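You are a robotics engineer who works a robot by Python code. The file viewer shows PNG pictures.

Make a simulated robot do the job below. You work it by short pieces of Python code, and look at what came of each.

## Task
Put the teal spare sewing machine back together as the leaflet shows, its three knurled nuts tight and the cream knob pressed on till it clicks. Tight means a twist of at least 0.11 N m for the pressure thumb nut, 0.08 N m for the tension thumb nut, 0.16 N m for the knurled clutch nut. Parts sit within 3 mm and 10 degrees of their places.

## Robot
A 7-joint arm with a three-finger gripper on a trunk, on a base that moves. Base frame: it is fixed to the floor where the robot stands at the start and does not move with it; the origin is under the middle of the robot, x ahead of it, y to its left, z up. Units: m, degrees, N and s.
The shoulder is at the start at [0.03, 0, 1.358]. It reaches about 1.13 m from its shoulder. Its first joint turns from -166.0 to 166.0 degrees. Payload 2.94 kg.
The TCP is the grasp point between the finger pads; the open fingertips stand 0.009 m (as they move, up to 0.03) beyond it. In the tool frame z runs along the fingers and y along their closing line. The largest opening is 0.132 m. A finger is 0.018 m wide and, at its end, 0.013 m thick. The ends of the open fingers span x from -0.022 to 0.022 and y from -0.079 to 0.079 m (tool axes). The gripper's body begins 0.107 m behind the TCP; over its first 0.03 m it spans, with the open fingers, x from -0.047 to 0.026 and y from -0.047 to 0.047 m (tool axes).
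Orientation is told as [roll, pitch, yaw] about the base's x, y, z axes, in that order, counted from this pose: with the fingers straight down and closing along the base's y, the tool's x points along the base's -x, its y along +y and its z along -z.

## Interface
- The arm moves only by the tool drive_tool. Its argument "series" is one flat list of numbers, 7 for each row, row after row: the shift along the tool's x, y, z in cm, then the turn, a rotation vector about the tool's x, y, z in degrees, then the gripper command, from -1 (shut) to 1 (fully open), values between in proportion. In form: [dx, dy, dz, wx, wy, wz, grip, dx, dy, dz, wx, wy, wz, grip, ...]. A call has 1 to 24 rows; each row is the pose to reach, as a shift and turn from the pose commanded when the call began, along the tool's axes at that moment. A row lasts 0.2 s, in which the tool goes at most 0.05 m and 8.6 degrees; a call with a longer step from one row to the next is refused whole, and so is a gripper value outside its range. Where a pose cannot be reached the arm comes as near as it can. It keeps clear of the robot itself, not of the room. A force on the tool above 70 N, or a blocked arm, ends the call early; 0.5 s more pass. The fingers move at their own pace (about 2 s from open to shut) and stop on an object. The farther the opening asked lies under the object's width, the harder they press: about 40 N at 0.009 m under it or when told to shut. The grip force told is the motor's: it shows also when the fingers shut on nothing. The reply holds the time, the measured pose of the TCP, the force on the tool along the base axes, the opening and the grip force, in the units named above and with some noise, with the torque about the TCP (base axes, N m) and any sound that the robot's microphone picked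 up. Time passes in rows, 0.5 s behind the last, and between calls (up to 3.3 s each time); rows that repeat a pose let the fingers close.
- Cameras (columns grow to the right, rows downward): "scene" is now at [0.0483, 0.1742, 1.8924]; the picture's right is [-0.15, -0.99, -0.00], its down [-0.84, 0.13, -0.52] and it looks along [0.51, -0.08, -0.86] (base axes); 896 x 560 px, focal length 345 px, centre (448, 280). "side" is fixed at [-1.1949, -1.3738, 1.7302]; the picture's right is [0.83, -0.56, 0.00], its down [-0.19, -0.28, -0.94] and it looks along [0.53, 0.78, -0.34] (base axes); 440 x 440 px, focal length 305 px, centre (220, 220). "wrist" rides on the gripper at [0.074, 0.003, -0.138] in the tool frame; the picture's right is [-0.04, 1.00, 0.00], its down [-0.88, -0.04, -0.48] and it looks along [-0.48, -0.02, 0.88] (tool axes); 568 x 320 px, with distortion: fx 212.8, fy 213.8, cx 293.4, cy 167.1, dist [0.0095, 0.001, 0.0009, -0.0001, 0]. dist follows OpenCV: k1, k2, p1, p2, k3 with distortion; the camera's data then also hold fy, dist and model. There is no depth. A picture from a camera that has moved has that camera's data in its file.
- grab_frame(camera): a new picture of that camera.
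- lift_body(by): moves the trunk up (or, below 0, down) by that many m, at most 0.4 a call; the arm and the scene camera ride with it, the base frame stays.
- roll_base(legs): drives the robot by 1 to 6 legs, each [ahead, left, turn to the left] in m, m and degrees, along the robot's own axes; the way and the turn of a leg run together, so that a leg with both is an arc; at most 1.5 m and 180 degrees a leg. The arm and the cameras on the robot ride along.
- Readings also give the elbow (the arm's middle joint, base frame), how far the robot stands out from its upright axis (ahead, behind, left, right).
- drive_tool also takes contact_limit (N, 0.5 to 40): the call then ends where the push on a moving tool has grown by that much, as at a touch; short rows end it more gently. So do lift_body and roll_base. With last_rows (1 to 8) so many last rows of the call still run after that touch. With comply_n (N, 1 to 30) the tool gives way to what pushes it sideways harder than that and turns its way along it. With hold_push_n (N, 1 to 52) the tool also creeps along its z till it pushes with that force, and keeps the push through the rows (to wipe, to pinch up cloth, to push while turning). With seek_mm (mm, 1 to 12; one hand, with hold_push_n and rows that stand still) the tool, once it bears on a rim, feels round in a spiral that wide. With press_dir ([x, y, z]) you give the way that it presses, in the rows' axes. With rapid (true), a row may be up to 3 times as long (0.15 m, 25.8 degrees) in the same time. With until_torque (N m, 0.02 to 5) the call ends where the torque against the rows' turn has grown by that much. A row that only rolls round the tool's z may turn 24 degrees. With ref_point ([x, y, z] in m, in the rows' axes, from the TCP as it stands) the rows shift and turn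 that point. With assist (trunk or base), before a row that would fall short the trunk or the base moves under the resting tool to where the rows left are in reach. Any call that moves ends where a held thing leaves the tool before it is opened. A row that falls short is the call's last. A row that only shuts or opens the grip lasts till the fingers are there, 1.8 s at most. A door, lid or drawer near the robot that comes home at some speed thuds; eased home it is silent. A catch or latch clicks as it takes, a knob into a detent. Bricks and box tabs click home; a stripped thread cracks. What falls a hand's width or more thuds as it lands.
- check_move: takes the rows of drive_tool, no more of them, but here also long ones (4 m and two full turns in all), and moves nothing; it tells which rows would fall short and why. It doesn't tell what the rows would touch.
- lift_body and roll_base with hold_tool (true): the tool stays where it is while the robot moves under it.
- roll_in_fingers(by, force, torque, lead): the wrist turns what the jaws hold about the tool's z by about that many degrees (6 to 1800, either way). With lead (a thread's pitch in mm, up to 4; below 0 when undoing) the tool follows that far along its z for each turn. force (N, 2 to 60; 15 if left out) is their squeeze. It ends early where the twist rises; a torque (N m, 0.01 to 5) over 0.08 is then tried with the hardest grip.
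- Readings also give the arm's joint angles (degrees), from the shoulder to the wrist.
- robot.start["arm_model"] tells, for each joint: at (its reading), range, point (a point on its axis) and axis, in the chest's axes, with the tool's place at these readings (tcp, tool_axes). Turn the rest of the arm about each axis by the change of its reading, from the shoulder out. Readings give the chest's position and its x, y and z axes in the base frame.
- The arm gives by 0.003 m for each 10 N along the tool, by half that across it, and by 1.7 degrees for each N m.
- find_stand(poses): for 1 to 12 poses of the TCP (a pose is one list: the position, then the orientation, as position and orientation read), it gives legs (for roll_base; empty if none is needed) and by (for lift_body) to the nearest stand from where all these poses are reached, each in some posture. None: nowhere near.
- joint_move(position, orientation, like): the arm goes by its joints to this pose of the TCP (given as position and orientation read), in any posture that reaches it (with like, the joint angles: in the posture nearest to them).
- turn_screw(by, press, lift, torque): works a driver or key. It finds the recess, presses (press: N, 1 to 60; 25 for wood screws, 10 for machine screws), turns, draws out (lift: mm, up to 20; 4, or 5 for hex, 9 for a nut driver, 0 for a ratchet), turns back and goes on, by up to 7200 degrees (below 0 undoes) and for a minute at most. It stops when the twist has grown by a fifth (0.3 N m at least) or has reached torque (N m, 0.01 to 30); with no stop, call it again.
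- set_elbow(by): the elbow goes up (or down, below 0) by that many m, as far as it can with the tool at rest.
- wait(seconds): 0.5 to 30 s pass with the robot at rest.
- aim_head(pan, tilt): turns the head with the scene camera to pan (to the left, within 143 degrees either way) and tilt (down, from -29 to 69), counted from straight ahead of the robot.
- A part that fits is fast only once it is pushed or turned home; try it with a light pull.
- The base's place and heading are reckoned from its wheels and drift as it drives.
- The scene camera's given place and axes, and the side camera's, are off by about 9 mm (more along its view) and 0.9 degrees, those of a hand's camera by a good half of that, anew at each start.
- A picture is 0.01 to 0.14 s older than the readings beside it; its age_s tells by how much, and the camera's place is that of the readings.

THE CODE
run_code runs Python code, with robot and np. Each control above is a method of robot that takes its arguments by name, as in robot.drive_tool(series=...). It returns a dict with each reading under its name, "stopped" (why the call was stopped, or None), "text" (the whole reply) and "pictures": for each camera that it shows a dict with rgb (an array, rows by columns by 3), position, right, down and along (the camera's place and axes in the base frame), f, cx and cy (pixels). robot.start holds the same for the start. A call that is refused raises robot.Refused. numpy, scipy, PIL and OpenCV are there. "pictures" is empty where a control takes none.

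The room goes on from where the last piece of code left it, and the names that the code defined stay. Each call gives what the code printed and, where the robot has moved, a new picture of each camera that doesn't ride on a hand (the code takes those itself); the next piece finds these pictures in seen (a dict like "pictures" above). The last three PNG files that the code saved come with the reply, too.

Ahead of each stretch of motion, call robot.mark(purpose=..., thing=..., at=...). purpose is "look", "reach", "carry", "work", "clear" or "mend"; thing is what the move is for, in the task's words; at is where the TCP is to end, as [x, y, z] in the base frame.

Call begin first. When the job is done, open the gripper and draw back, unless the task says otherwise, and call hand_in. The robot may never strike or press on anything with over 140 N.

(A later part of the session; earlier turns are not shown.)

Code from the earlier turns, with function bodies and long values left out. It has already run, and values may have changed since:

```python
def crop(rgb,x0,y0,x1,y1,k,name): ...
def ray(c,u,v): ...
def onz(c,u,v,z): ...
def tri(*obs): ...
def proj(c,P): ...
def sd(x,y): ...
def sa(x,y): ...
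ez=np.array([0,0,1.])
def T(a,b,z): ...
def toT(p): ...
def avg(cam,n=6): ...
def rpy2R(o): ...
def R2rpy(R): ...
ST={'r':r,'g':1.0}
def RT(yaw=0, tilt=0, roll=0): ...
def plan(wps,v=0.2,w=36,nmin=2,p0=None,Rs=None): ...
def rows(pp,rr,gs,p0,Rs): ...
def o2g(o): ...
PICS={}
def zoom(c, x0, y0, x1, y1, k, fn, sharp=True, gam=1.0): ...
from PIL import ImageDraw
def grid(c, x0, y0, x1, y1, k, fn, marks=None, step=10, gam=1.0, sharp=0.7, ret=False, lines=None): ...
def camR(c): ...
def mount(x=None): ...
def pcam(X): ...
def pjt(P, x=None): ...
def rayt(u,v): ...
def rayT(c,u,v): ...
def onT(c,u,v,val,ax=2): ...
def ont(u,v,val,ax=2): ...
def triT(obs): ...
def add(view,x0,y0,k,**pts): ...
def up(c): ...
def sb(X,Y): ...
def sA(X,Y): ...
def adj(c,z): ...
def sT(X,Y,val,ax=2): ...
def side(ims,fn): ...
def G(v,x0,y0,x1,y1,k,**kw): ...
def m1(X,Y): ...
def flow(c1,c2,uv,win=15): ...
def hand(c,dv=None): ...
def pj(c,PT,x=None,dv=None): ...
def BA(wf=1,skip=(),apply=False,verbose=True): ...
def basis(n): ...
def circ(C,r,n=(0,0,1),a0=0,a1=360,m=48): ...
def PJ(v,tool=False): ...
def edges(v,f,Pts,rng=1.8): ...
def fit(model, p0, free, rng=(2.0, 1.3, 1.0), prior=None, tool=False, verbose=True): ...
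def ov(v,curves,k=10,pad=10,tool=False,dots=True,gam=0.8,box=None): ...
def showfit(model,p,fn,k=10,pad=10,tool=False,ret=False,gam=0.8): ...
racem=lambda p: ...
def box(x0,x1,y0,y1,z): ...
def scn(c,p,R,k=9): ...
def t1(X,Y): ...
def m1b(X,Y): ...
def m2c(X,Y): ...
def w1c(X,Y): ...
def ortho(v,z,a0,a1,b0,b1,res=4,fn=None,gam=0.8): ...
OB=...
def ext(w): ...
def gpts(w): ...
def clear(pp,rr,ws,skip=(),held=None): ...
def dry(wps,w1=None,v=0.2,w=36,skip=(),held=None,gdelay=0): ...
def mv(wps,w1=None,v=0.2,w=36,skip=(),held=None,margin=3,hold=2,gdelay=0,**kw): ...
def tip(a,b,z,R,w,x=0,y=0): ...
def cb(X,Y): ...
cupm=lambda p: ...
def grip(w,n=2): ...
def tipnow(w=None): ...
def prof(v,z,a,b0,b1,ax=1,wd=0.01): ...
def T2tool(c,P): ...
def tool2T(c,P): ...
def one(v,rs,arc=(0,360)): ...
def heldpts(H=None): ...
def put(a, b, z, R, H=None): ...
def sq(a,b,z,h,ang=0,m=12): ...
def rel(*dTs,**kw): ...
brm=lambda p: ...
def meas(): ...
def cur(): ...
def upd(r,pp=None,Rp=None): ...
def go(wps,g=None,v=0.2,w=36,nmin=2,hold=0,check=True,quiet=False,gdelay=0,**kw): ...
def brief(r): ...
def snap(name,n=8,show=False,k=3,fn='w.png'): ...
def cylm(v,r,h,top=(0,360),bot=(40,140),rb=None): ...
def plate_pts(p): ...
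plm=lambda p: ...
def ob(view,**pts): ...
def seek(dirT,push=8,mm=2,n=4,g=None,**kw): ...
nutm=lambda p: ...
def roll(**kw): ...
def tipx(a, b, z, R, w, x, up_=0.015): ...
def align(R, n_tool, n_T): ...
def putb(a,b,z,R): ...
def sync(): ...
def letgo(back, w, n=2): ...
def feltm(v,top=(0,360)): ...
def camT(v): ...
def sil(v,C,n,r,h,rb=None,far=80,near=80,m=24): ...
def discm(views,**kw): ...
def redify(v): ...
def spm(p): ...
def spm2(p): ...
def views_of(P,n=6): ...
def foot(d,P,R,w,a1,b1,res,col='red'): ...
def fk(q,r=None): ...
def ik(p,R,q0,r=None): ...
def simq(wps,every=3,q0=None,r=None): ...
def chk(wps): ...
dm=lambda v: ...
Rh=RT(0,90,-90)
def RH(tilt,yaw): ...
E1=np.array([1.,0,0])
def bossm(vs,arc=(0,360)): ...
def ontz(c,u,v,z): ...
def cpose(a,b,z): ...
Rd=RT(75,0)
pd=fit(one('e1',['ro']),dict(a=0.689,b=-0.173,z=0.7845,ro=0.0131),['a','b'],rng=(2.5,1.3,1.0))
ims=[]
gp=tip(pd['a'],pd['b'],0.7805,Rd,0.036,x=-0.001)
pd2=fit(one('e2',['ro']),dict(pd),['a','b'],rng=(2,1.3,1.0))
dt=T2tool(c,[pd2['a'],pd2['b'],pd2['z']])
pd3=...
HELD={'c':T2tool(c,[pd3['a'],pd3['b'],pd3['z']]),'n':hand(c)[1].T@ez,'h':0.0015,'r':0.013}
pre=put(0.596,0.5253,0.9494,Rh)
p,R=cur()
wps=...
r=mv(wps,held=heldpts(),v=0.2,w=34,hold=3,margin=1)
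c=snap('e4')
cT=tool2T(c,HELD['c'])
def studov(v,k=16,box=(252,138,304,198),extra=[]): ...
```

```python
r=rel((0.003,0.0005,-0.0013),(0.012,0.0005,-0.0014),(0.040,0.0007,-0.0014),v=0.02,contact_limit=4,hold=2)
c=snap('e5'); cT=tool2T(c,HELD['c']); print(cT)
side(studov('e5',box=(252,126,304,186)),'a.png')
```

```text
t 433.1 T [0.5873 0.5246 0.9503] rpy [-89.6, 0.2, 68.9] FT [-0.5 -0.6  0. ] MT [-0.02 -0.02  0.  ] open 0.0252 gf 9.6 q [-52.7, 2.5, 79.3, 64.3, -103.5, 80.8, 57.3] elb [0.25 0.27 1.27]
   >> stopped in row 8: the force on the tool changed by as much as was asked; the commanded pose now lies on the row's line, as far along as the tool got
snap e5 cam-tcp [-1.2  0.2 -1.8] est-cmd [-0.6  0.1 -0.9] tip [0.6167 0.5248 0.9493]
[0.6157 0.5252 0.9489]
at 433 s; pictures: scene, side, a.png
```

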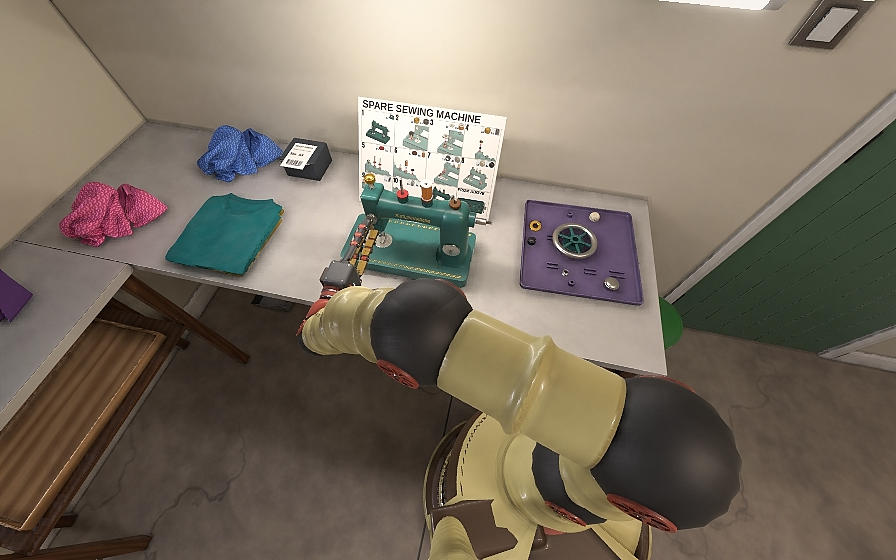

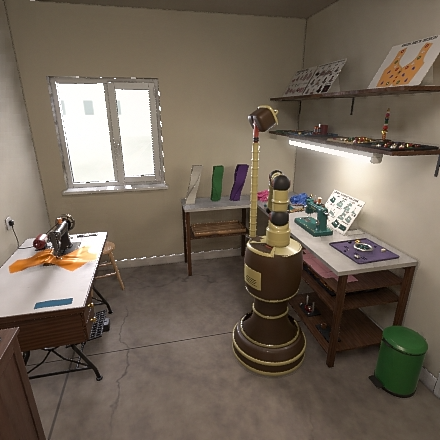

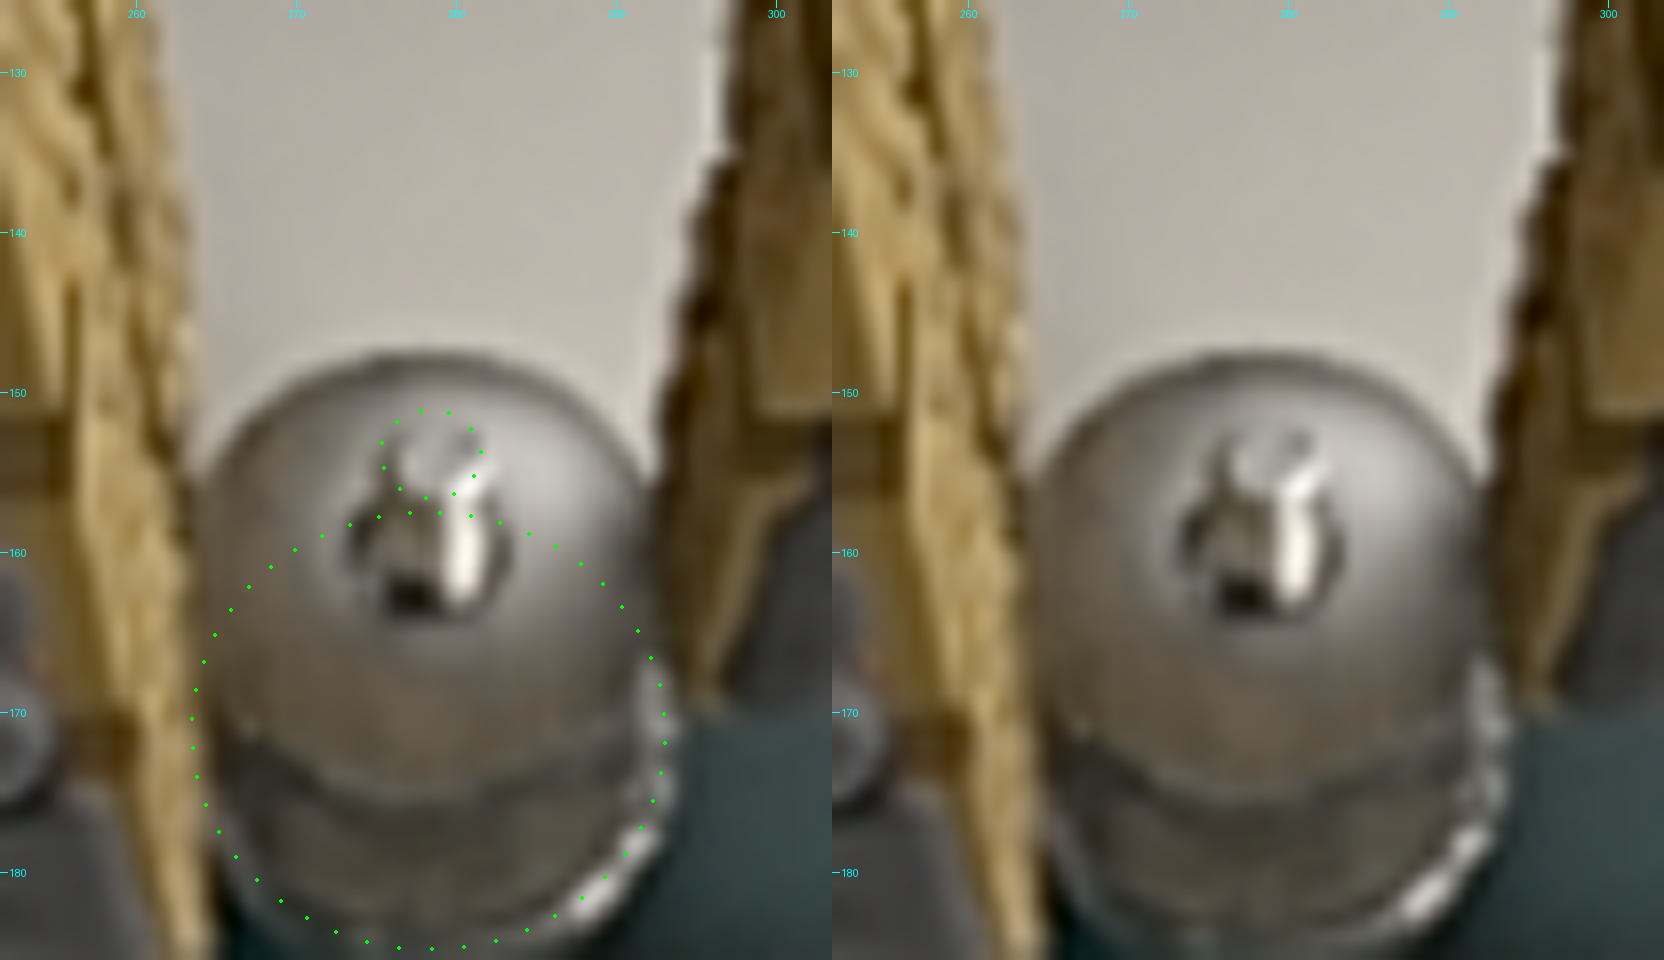

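```python
r=rel((0.001,-0.0007,0.0002),(0.021,-0.0006,0.0002),v=0.015,contact_limit=5.5,hold=2)
c=snap('e6'); cT=tool2T(c,HELD['c']); print(cT)
side(studov('e6',box=(252,126,304,186)),'a.png')
```

```text
t 435.3 T [0.6032 0.5252 0.949 ] rpy [-89.8, 0.2, 68.5] FT [ 0.2  0.4 -0.6] MT [0.03 0.   0.03] open 0.0252 gf 8.9 q [-51.0, 3.6, 78.7, 63.4, -104.6, 80.1, 57.1] elb [0.25 0.26 1.27]
   >> stopped in row 8: the force on the tool changed by as much as was asked; the commanded pose now lies on the row's line, as far along as the tool got
snap e6 cam-tcp [-1.3  0.7 -0. ] est-cmd [-0.7  0.4 -0. ] tip [0.6327 0.5254 0.949 ]
[0.6316 0.5259 0.9486]
at 435 s; pictures: scene, side, a.png
```

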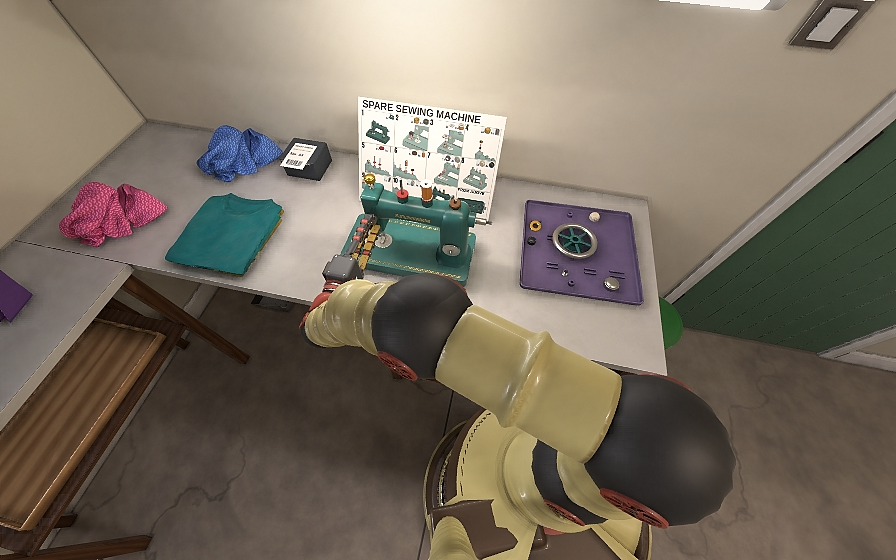

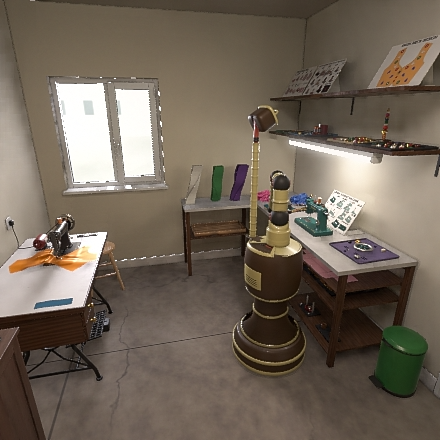

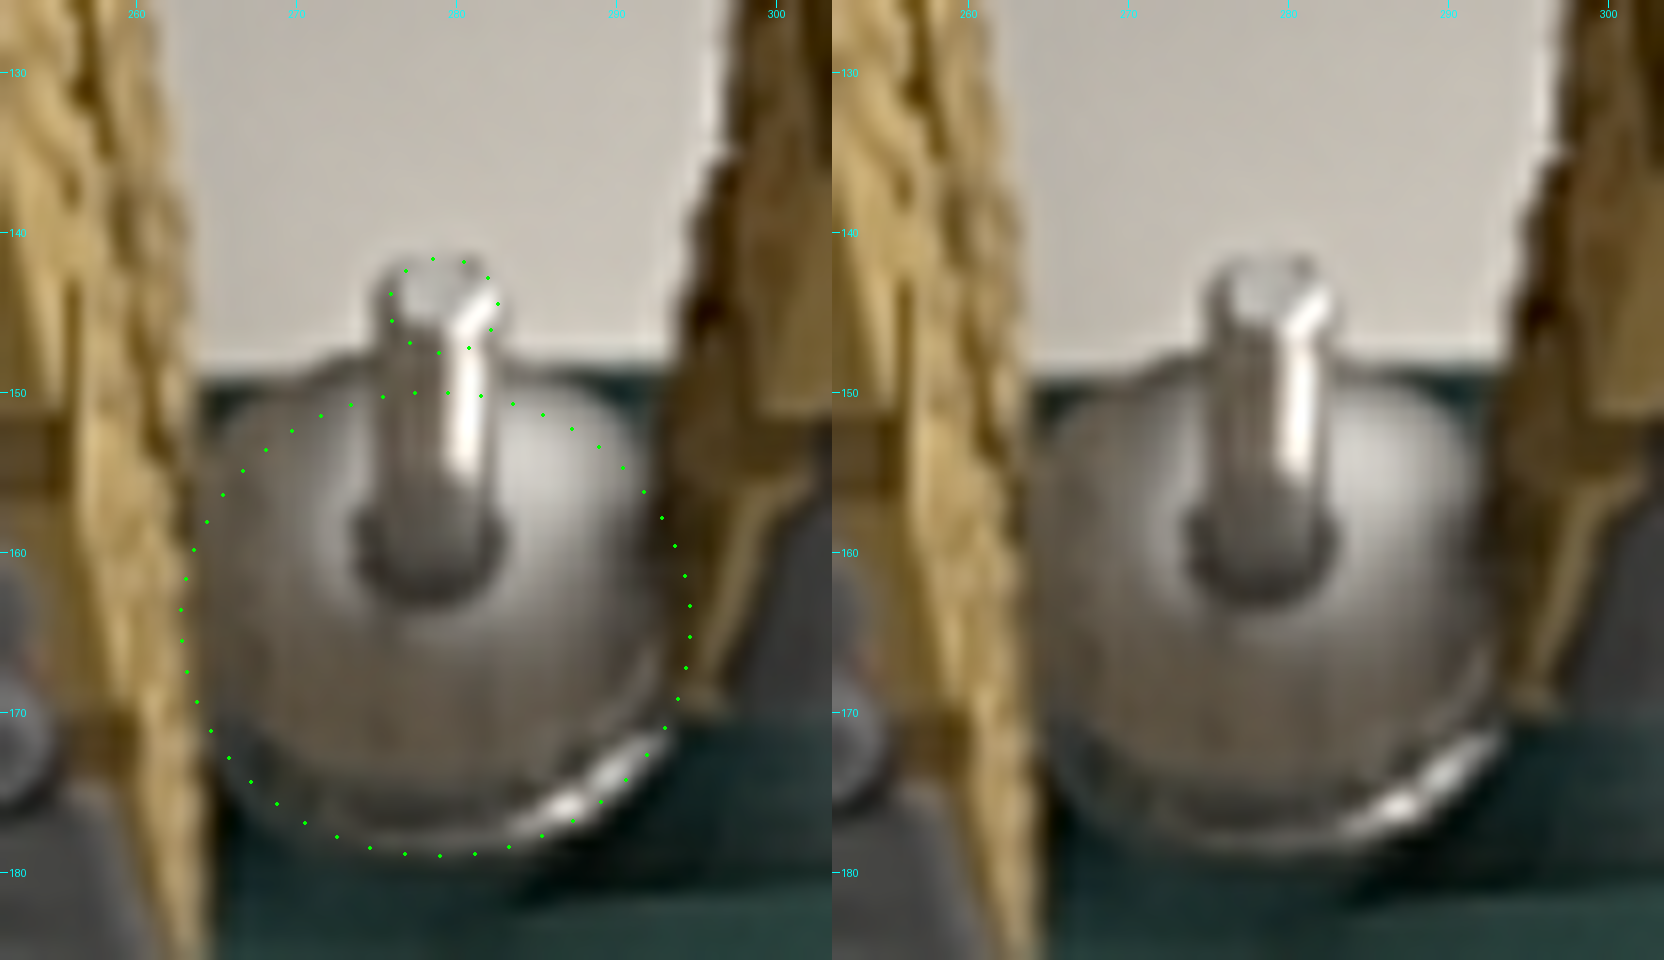

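```python
ims=[ortho(v,0.7845,0.655,0.75,-0.04,0.06,res=6) for v in ['br1','so2','e2']]
side(ims,'a.png')
S0=np.array([0.7014,0.003,0.783])
ims=[ov(v,[circ(S0,0.009,m=16),circ(S0+[0,0,0.012],0.007,m=16)],k=12,pad=6) for v in ['br3','so2','e2','fe2']]
print([i.size for i in ims]); side(ims,'b.png')
```

```text
Traceback (most recent call last):
  File "code162", line 4, in <module>
    ims=[ov(v,[circ(S0,0.009,m=16),circ(S0+[0,0,0.012],0.007,m=16)],k=12,pad=6) for v in ['br3','so2','e2','fe2']]
         ~~^^^^^^^^^^^^^^^^^^^^^^^^^^^^^^^^^^^^^^^^^^^^^^^^^^^^^^^^^^^^^^^^^^^^
  File "code25", line 42, in ov
    return G(v,x0,y0,x1,y1,k,marks=A if dots else None,lines=None if dots else L,gam=gam)
  File "code20", line 6, in G
    def G(v,x0,y0,x1,y1,k,**kw): return grid(PICS[v] if isinstance(v,str) else v,x0,y0,x1,y1,k,None,ret=True,**kw)
                                        ~~~~^^^^^^^^^^^^^^^^^^^^^^^^^^^^^^^^^^^^^^^^^^^^^^^^^^^^^^^^^^^^^^^^^^^^^^
  File "code11", line 9, in grid
    o=Image.fromarray(np.clip(cv2.resize(im[y0:y1,x0:x1],None,fx=k,fy=k,interpolation=cv2.INTER_CUBIC),0,255).astype(np.uint8))
                              ~~~~~~~~~~^^^^^^^^^^^^^^^^^^^^^^^^^^^^^^^^^^^^^^^^^^^^^^^^^^^^^^^^^^^^^^
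cv2.error: OpenCV(4.12.0) /io/opencv/modules/imgproc/src/resize.cpp:4208: error: (-215:Assertion failed) !ssize.empty() in function 'resize'
at 435 s; pictures: a.png
```

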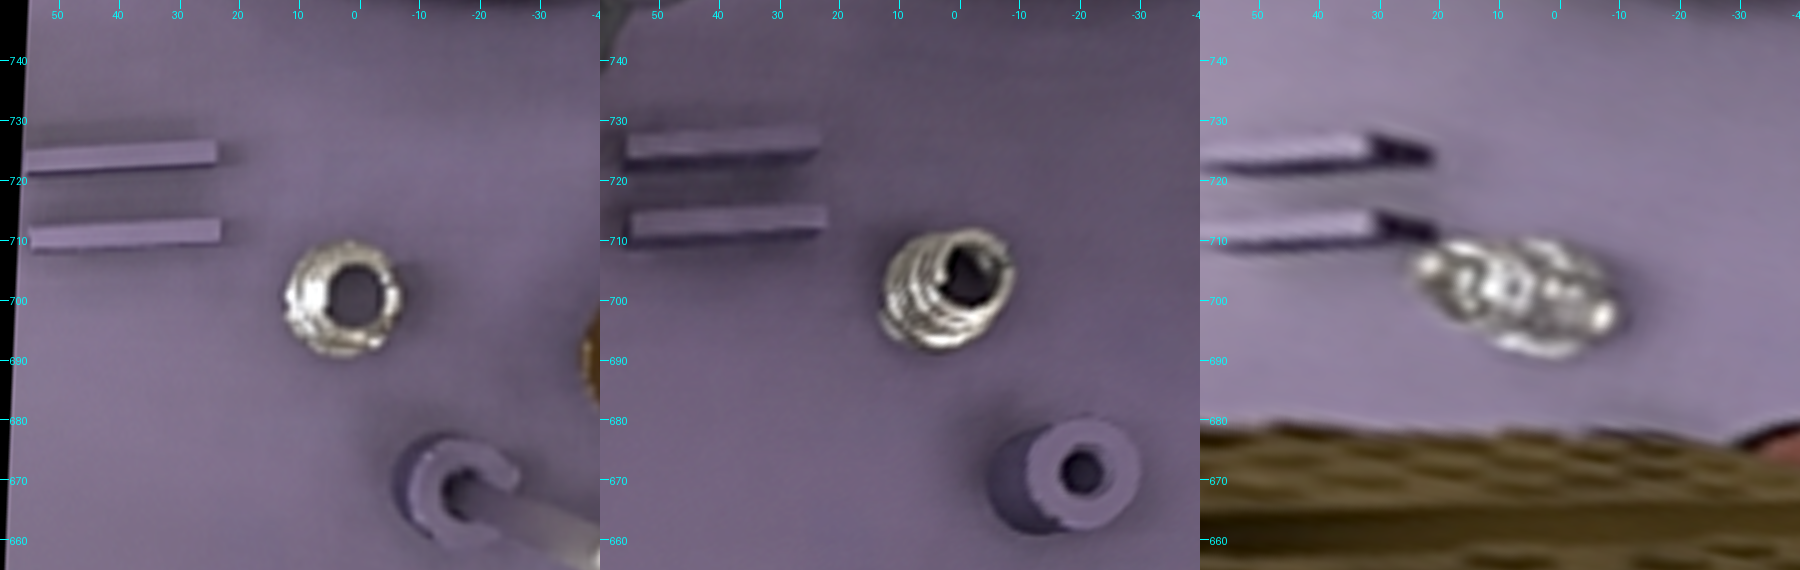

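```python
robot.mark(purpose='clear',thing='tension disc',at=[float(x) for x in cur()[0]])
letgo((0.0,0,0.0),0.034,n=2)
OB['boss']=(0.630,0.645,0.511,0.539,0.935,0.963)
OB['holdN']=(0.660,0.678,-0.023,-0.005,0.78,0.793)
Rd=RT(52,0)
gp=tip(0.7005,0.003,0.785,Rd,0.027,x=-0.001)
hov=gp+T(0,0,0.019)
robot.mark(purpose='reach',thing='tension spring',at=[float(x) for x in gp])
p,R=cur()
wps=[(p+T(-0.02,0,0),R),(p+T(-0.045,-0.008,0.001),RH(88,90)),(T(0.535,0.42,0.96),RH(66,85)),(T(0.56,0.22,0.965),RH(24,70)),(T(0.665,0.04,0.90),RH(3,55)),(hov,Rd)]
r=mv(wps,w1=0.027,v=0.2,w=36,margin=1,hold=3,gdelay=6)
c=snap('ts1',show=True)
```

```text
t 436.8 T [0.6021 0.5244 0.9488] rpy [-89.8, 0.3, 68.5] FT [0.1 0.8 0.3] MT [-0.01  0.01 -0.03] open 0.0333 gf 0.1 q [-51.0, 3.5, 78.8, 63.5, -104.6, 80.1, 57.1] elb [0.25 0.27 1.27]
clearance mm {'boss': 8.5, 'holdN': 11.0, 'stud': 12.3, 'head': 18.1, 'wheel': 19.5, 'arm': 23.1}
t 442.3 T [0.7009 0.0037 0.8332] rpy [0.2, -0.3, 30.7] FT [ 0.2 -0.   0.2] MT [ 0.05 -0.    0.03] open 0.0274 gf 0.0 q [25.4, 10.9, 35.3, 95.8, 0.7, 37.8, -56.6] elb [0.41 0.02 1.41]
snap ts1 cam-tcp [ 0.5 -0.   0.2] est-cmd [ 0.8  0.7 -0.3] tip [0.7012 0.0039 0.8033]
at 442 s; pictures: scene, side, w.png
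```

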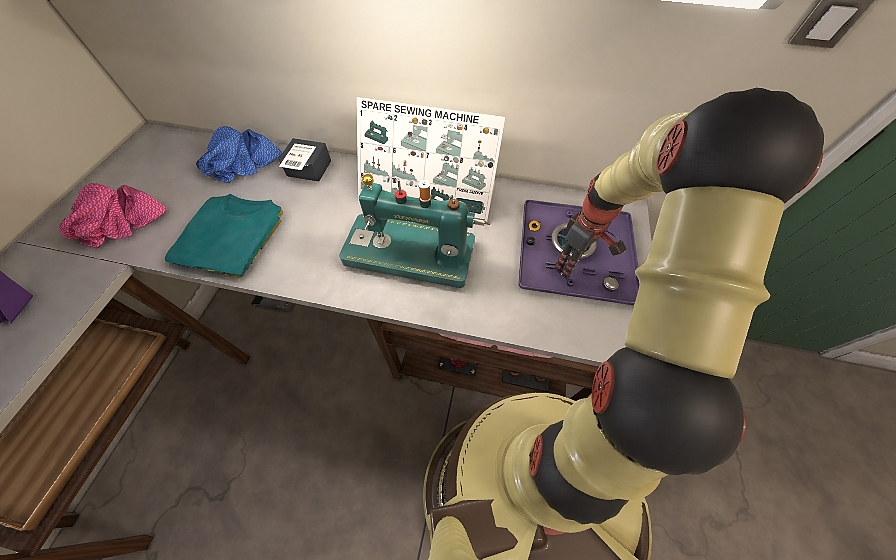

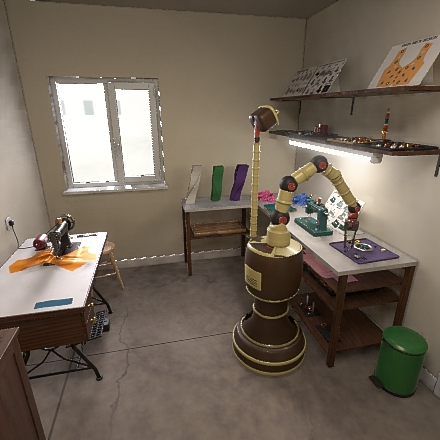

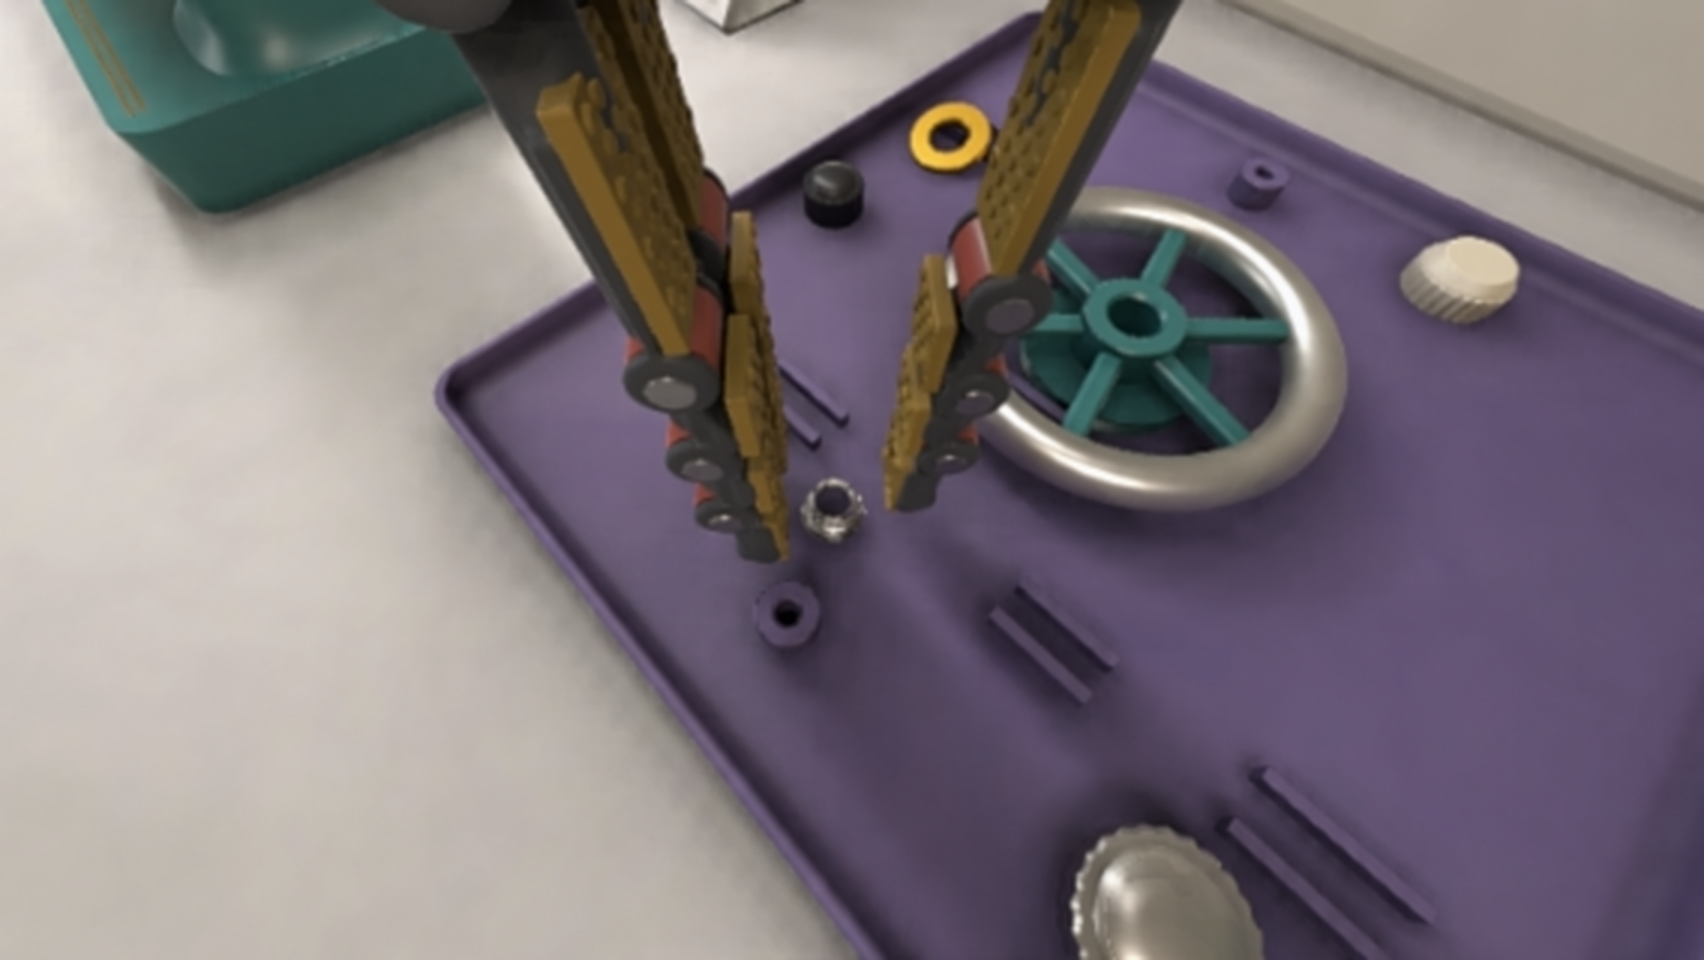

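```python
S0=np.array([0.7005,0.003,0.7838])
a=ov('ts1',[circ(S0,0.0093,m=24),circ(S0+[0,0,0.011],0.007,m=20),circ([0.669,-0.014,0.793],0.009,m=24)],k=11,pad=8)
o=ortho('ts1',0.786,0.655,0.745,-0.04,0.05,res=9); d=ImageDraw.Draw(o)
foot(d,S0,Rd,0.027,0.745,0.05,9); foot(d,S0,Rd,0.017,0.745,0.05,9,'yellow')
side([a,o],'a.png'); print(T2tool(c,S0))
```

```text
[ 0.0013 -0.0001  0.0495]
at 442 s; pictures: a.png
```

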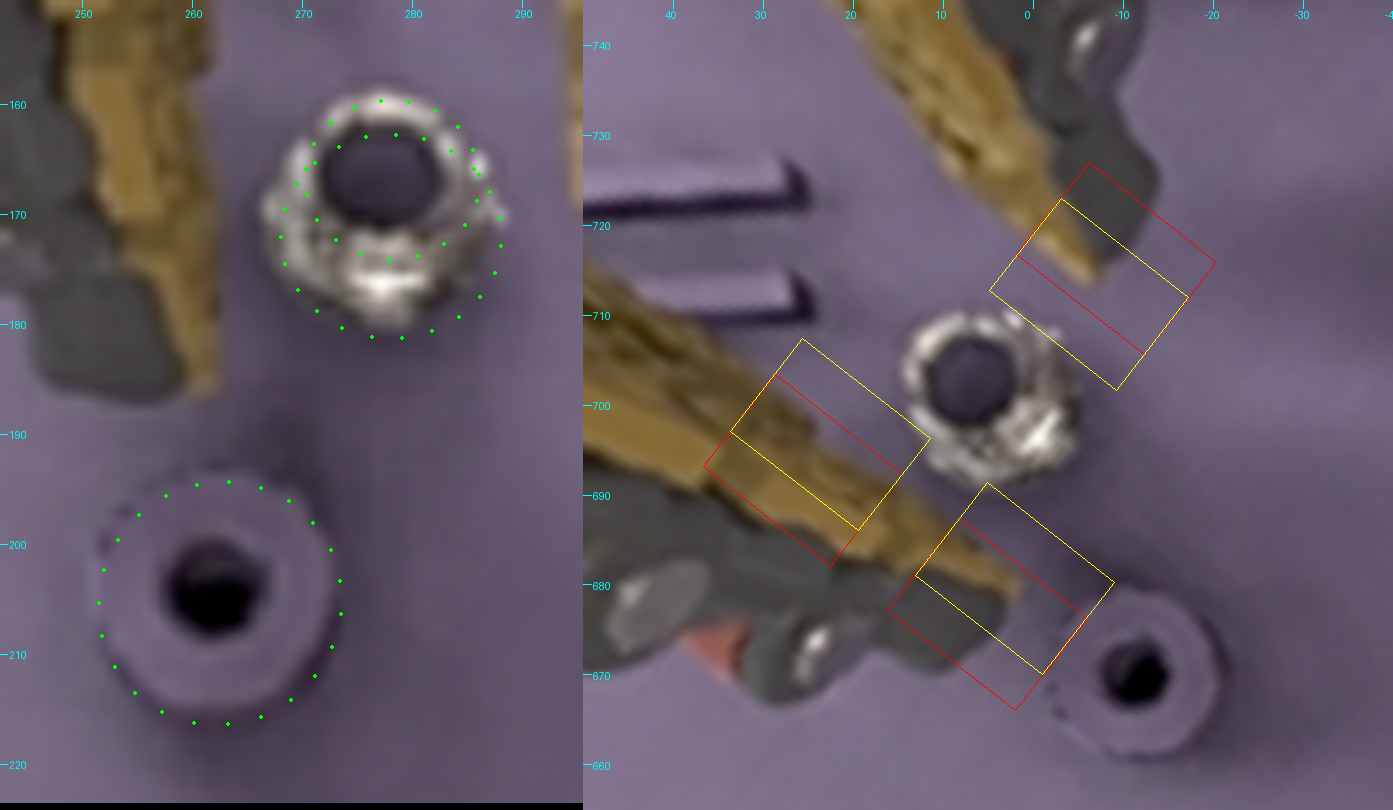

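```python
S0=np.array([0.7008,0.0039,0.7838])
gp=tip(S0[0],S0[1],0.7848,Rd,0.027,x=-0.0003)
r=go([(gp+T(0,0,0.012),Rd),(gp,Rd)],v=0.018,hold=2,check=False,contact_limit=2)
c=snap('ts2'); print(T2tool(c,S0))
ims=[ov('ts2',[circ(S0,0.0093,m=24),circ(S0+[0,0,0.011],0.007,m=20)],k=12,box=(245,135,310,205))]
if tool2T(c,[0,0,ext(0.027)])[2]<0.7875:
    r=grip(0.0145,n=3)
    c=snap('ts3'); print(T2tool(c,S0))
    ims.append(ov('ts3',[circ(S0,0.0093,m=24),circ(S0+[0,0,0.011],0.007,m=20)],k=12,box=(245,135,310,205)))
side(ims,'a.png')
```

```text
t 444.4 T [0.7007 0.0035 0.8138] rpy [0.2, -0.3, 30.7] FT [-0.  -0.2 -0.4] MT [ 0.02  0.02 -0.02] open 0.0274 gf 0.1 q [25.4, 12.3, 36.3, 95.5, 0.7, 35.7, -56.6] elb [0.42 0.02 1.39]
snap ts2 cam-tcp [-1.  -0.5  0.9] est-cmd [-0.5 -0.3 -0.1] tip [0.7001 0.0034 0.7842]
[-0.0008 -0.0002  0.0305]
t 445.8 T [0.7008 0.0031 0.8143] rpy [0.3, -0.3, 30.7] FT [-0.  -0.2  0.4] MT [ 0.01 -0.04 -0.01] open 0.0165 gf 8.5 q [25.4, 12.3, 36.2, 95.5, 0.7, 35.9, -56.7] elb [0.42 0.02 1.39]
snap ts3 cam-tcp [-0.6 -0.2  0.4] est-cmd [ 0.3 -0.3  0.2] tip [0.7004 0.0031 0.7842]
[-0.0008  0.0002  0.0307]
at 446 s; pictures: scene, side, a.png
```

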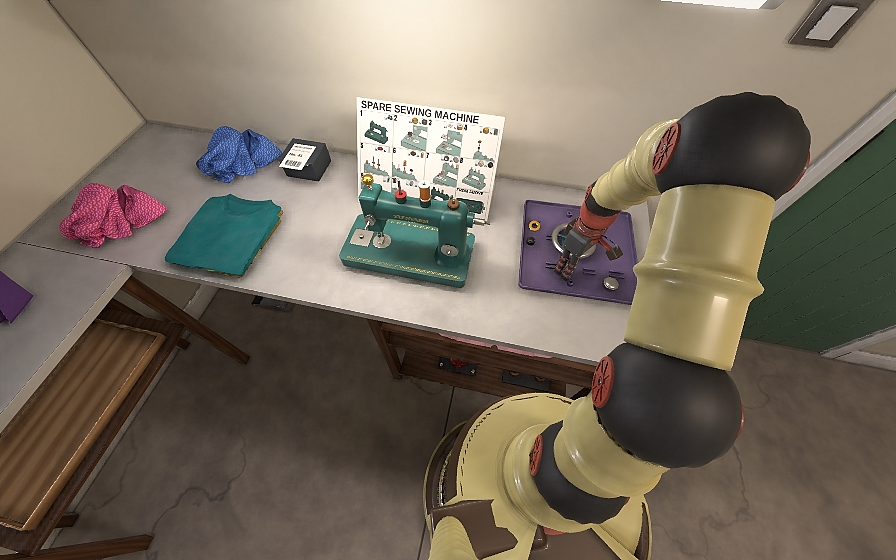

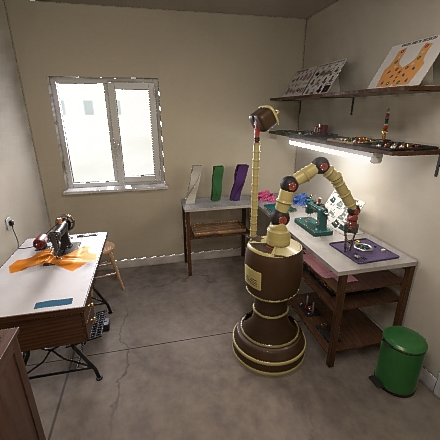

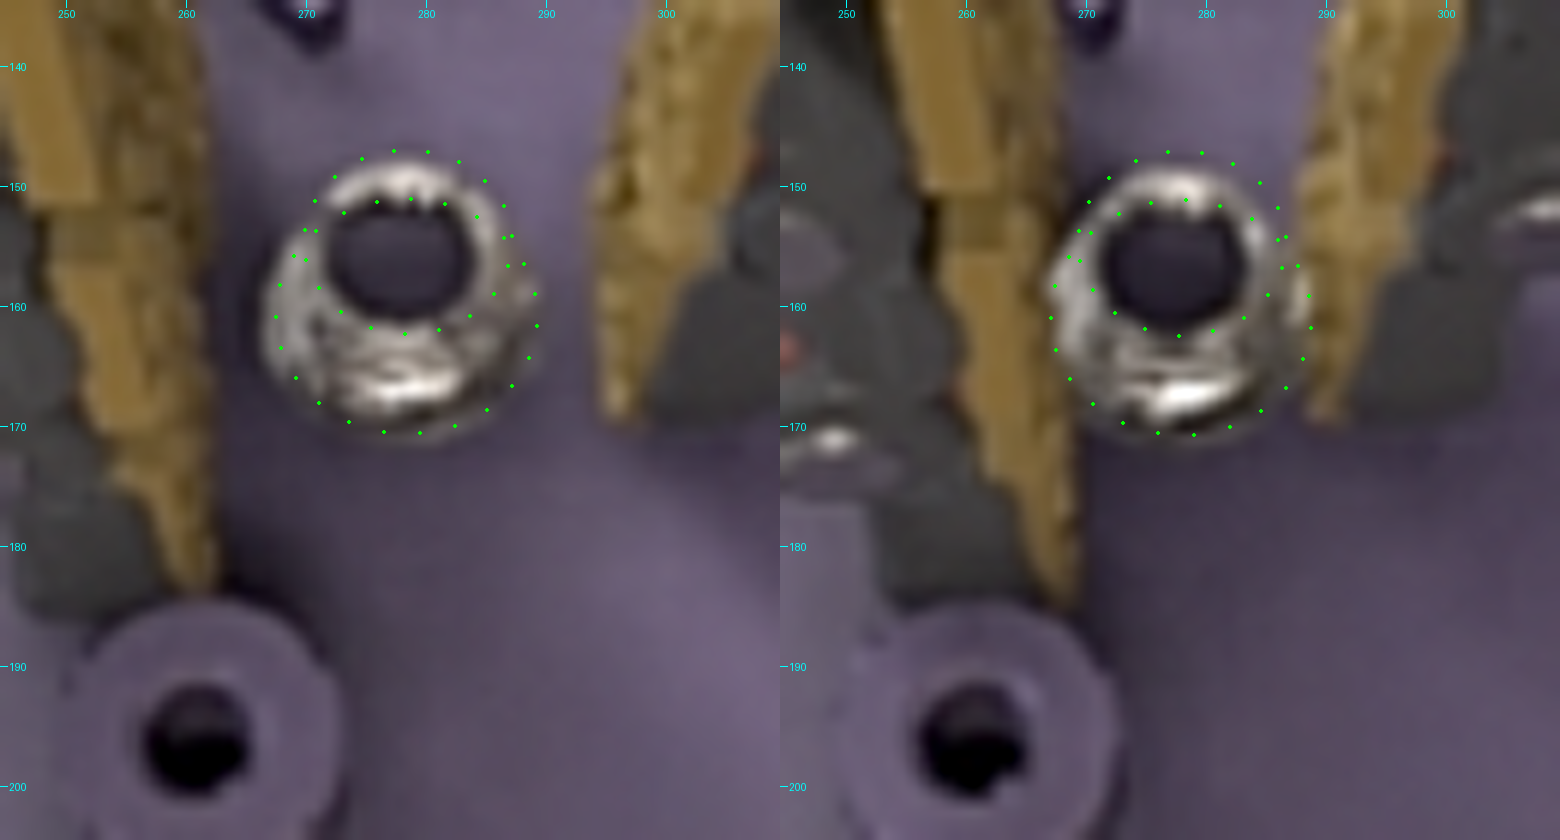

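```python
HELD={'c':np.array([-0.0006,0.0004,0.0215]),'n':np.array([0,0,-1.]),'h':0.0098,'r':0.0095}
HELD['b']=HELD['c']-HELD['n']*0.0098
robot.mark(purpose='carry',thing='tension spring',at=[float(x) for x in putb(0.631,0.525,0.949,Rh)])
pre=putb(0.598,0.5253,0.9492,Rh)
p,R=cur()
wps=[(p+T(0,0,0.035),R),(T(0.64,0.08,0.925),RH(6,58)),(T(0.56,0.24,0.972),RH(28,72)),(T(0.535,0.43,0.962),RH(68,86)),(pre+T(-0.02,-0.008,0.002),RH(88,90)),(pre,Rh)]
r=mv(wps,held=heldpts(),v=0.2,w=34,hold=3,margin=1,skip=('holdN',))
c=snap('ts4'); cT=tool2T(c,HELD['b']); print(cT)
side(studov('ts4',extra=[circ(cT,0.0095,E1,m=20)]),'a.png')
```

```text
clearance mm {'stud': 5.8, 'table': 15.2, 'wheel': 19.2}
t 451.2 T [0.5647 0.522  0.9504] rpy [-90.2, 0.0, 68.9] FT [ 0.3  0.4 -0.1] MT [-0.    0.03 -0.01] open 0.0165 gf 7.7 q [-55.0, 4.4, 74.9, 69.3, -101.9, 83.1, 59.7] elb [0.23 0.28 1.28]
snap ts4 cam-tcp [-0.2  2.3 -1.2] est-cmd [-0.1  1.2 -0.6] tip [0.5948 0.5231 0.9499]
[0.5959 0.5237 0.9495]
at 451 s; pictures: scene, side, a.png
```

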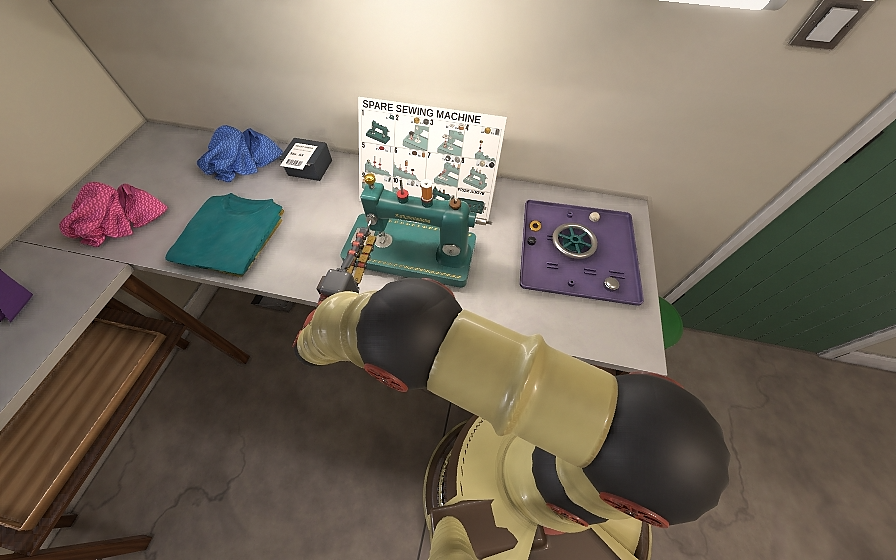

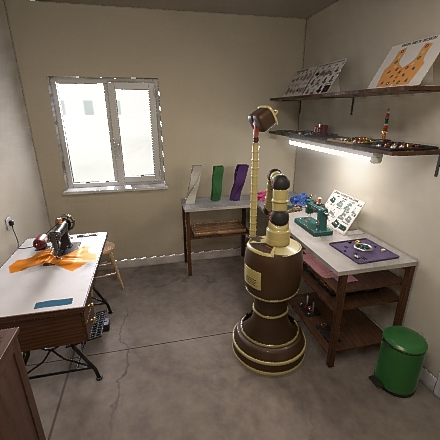

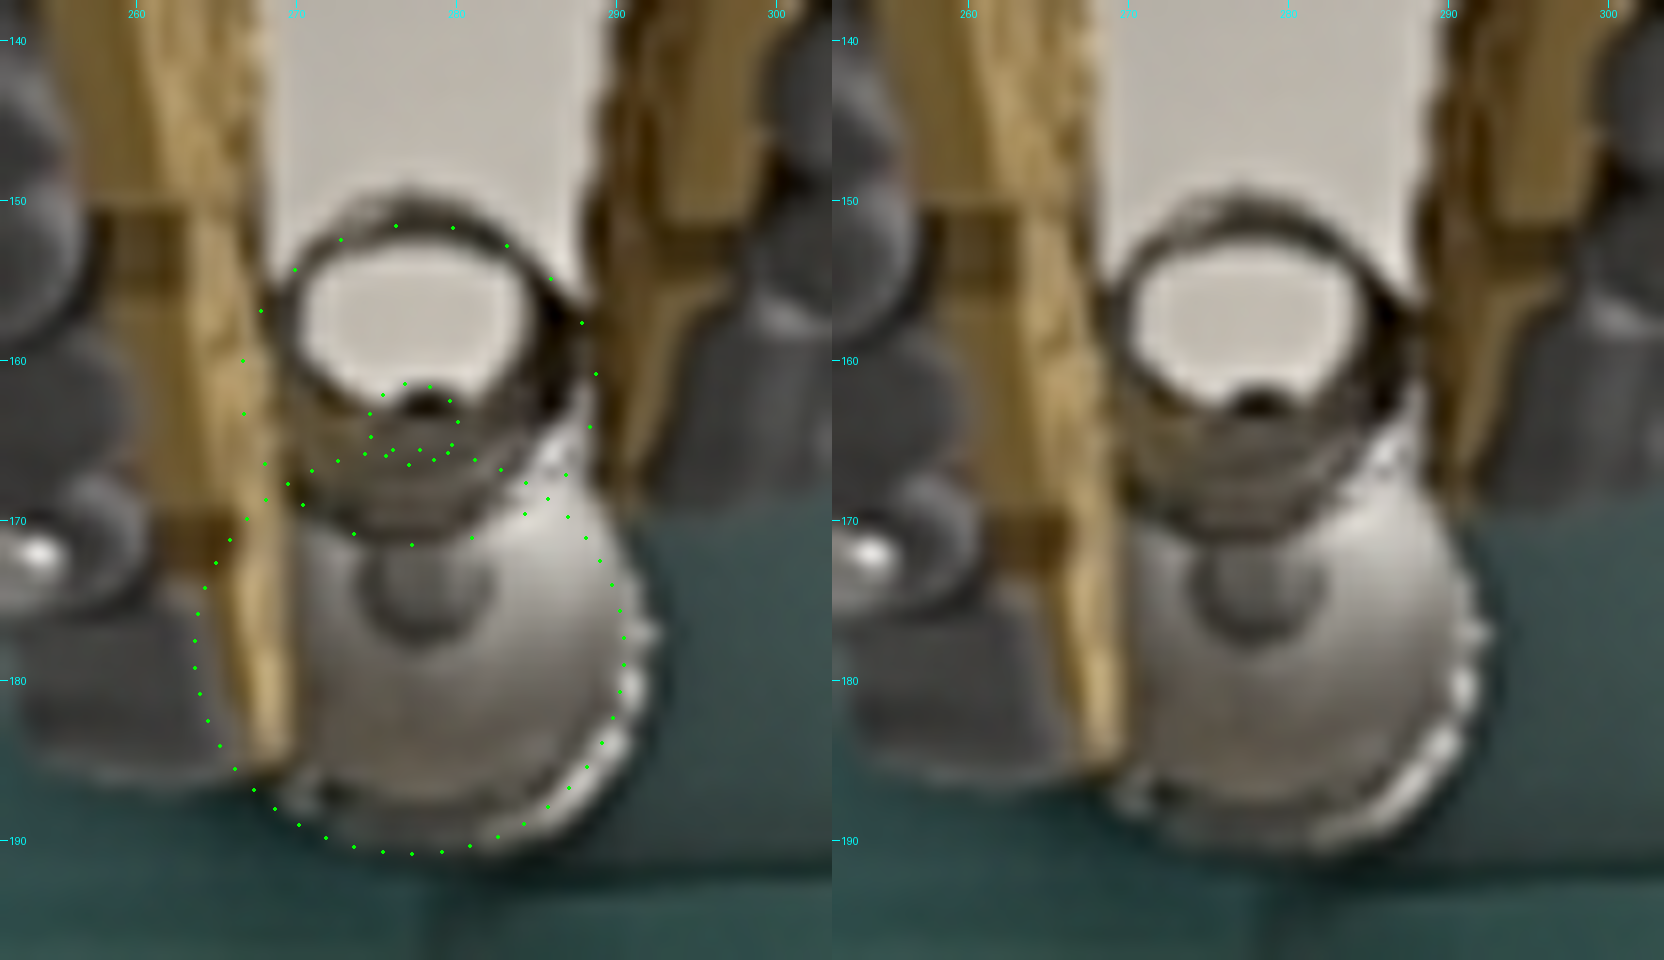

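```python
r=rel((0.004,0.0014,0.0003),(0.012,0.0016,0.0003),(0.039,0.0018,0.0003),v=0.022,contact_limit=3,hold=2)
c=snap('ts5'); cT=tool2T(c,HELD['b']); print(cT)
side(studov('ts5',box=(252,126,304,186)),'a.png')
```

```text
t 453.5 T [0.5967 0.5258 0.95  ] rpy [-90.2, 0.0, 68.8] FT [-0.3 -0.6 -0.7] MT [-0.02  0.02  0.  ] open 0.0165 gf 7.9 q [-51.6, 6.0, 74.0, 67.7, -104.7, 81.2, 59.2] elb [0.25 0.28 1.28]
   >> stopped in row 9: the force on the tool changed by as much as was asked; the commanded pose now lies on the row's line, as far along as the tool got
snap ts5 cam-tcp [-1.3  0.7 -0.1] est-cmd [-0.6  0.3 -0. ] tip [0.6263 0.5261 0.95  ]
[0.6273 0.5267 0.9496]
at 454 s; pictures: scene, side, a.png
```

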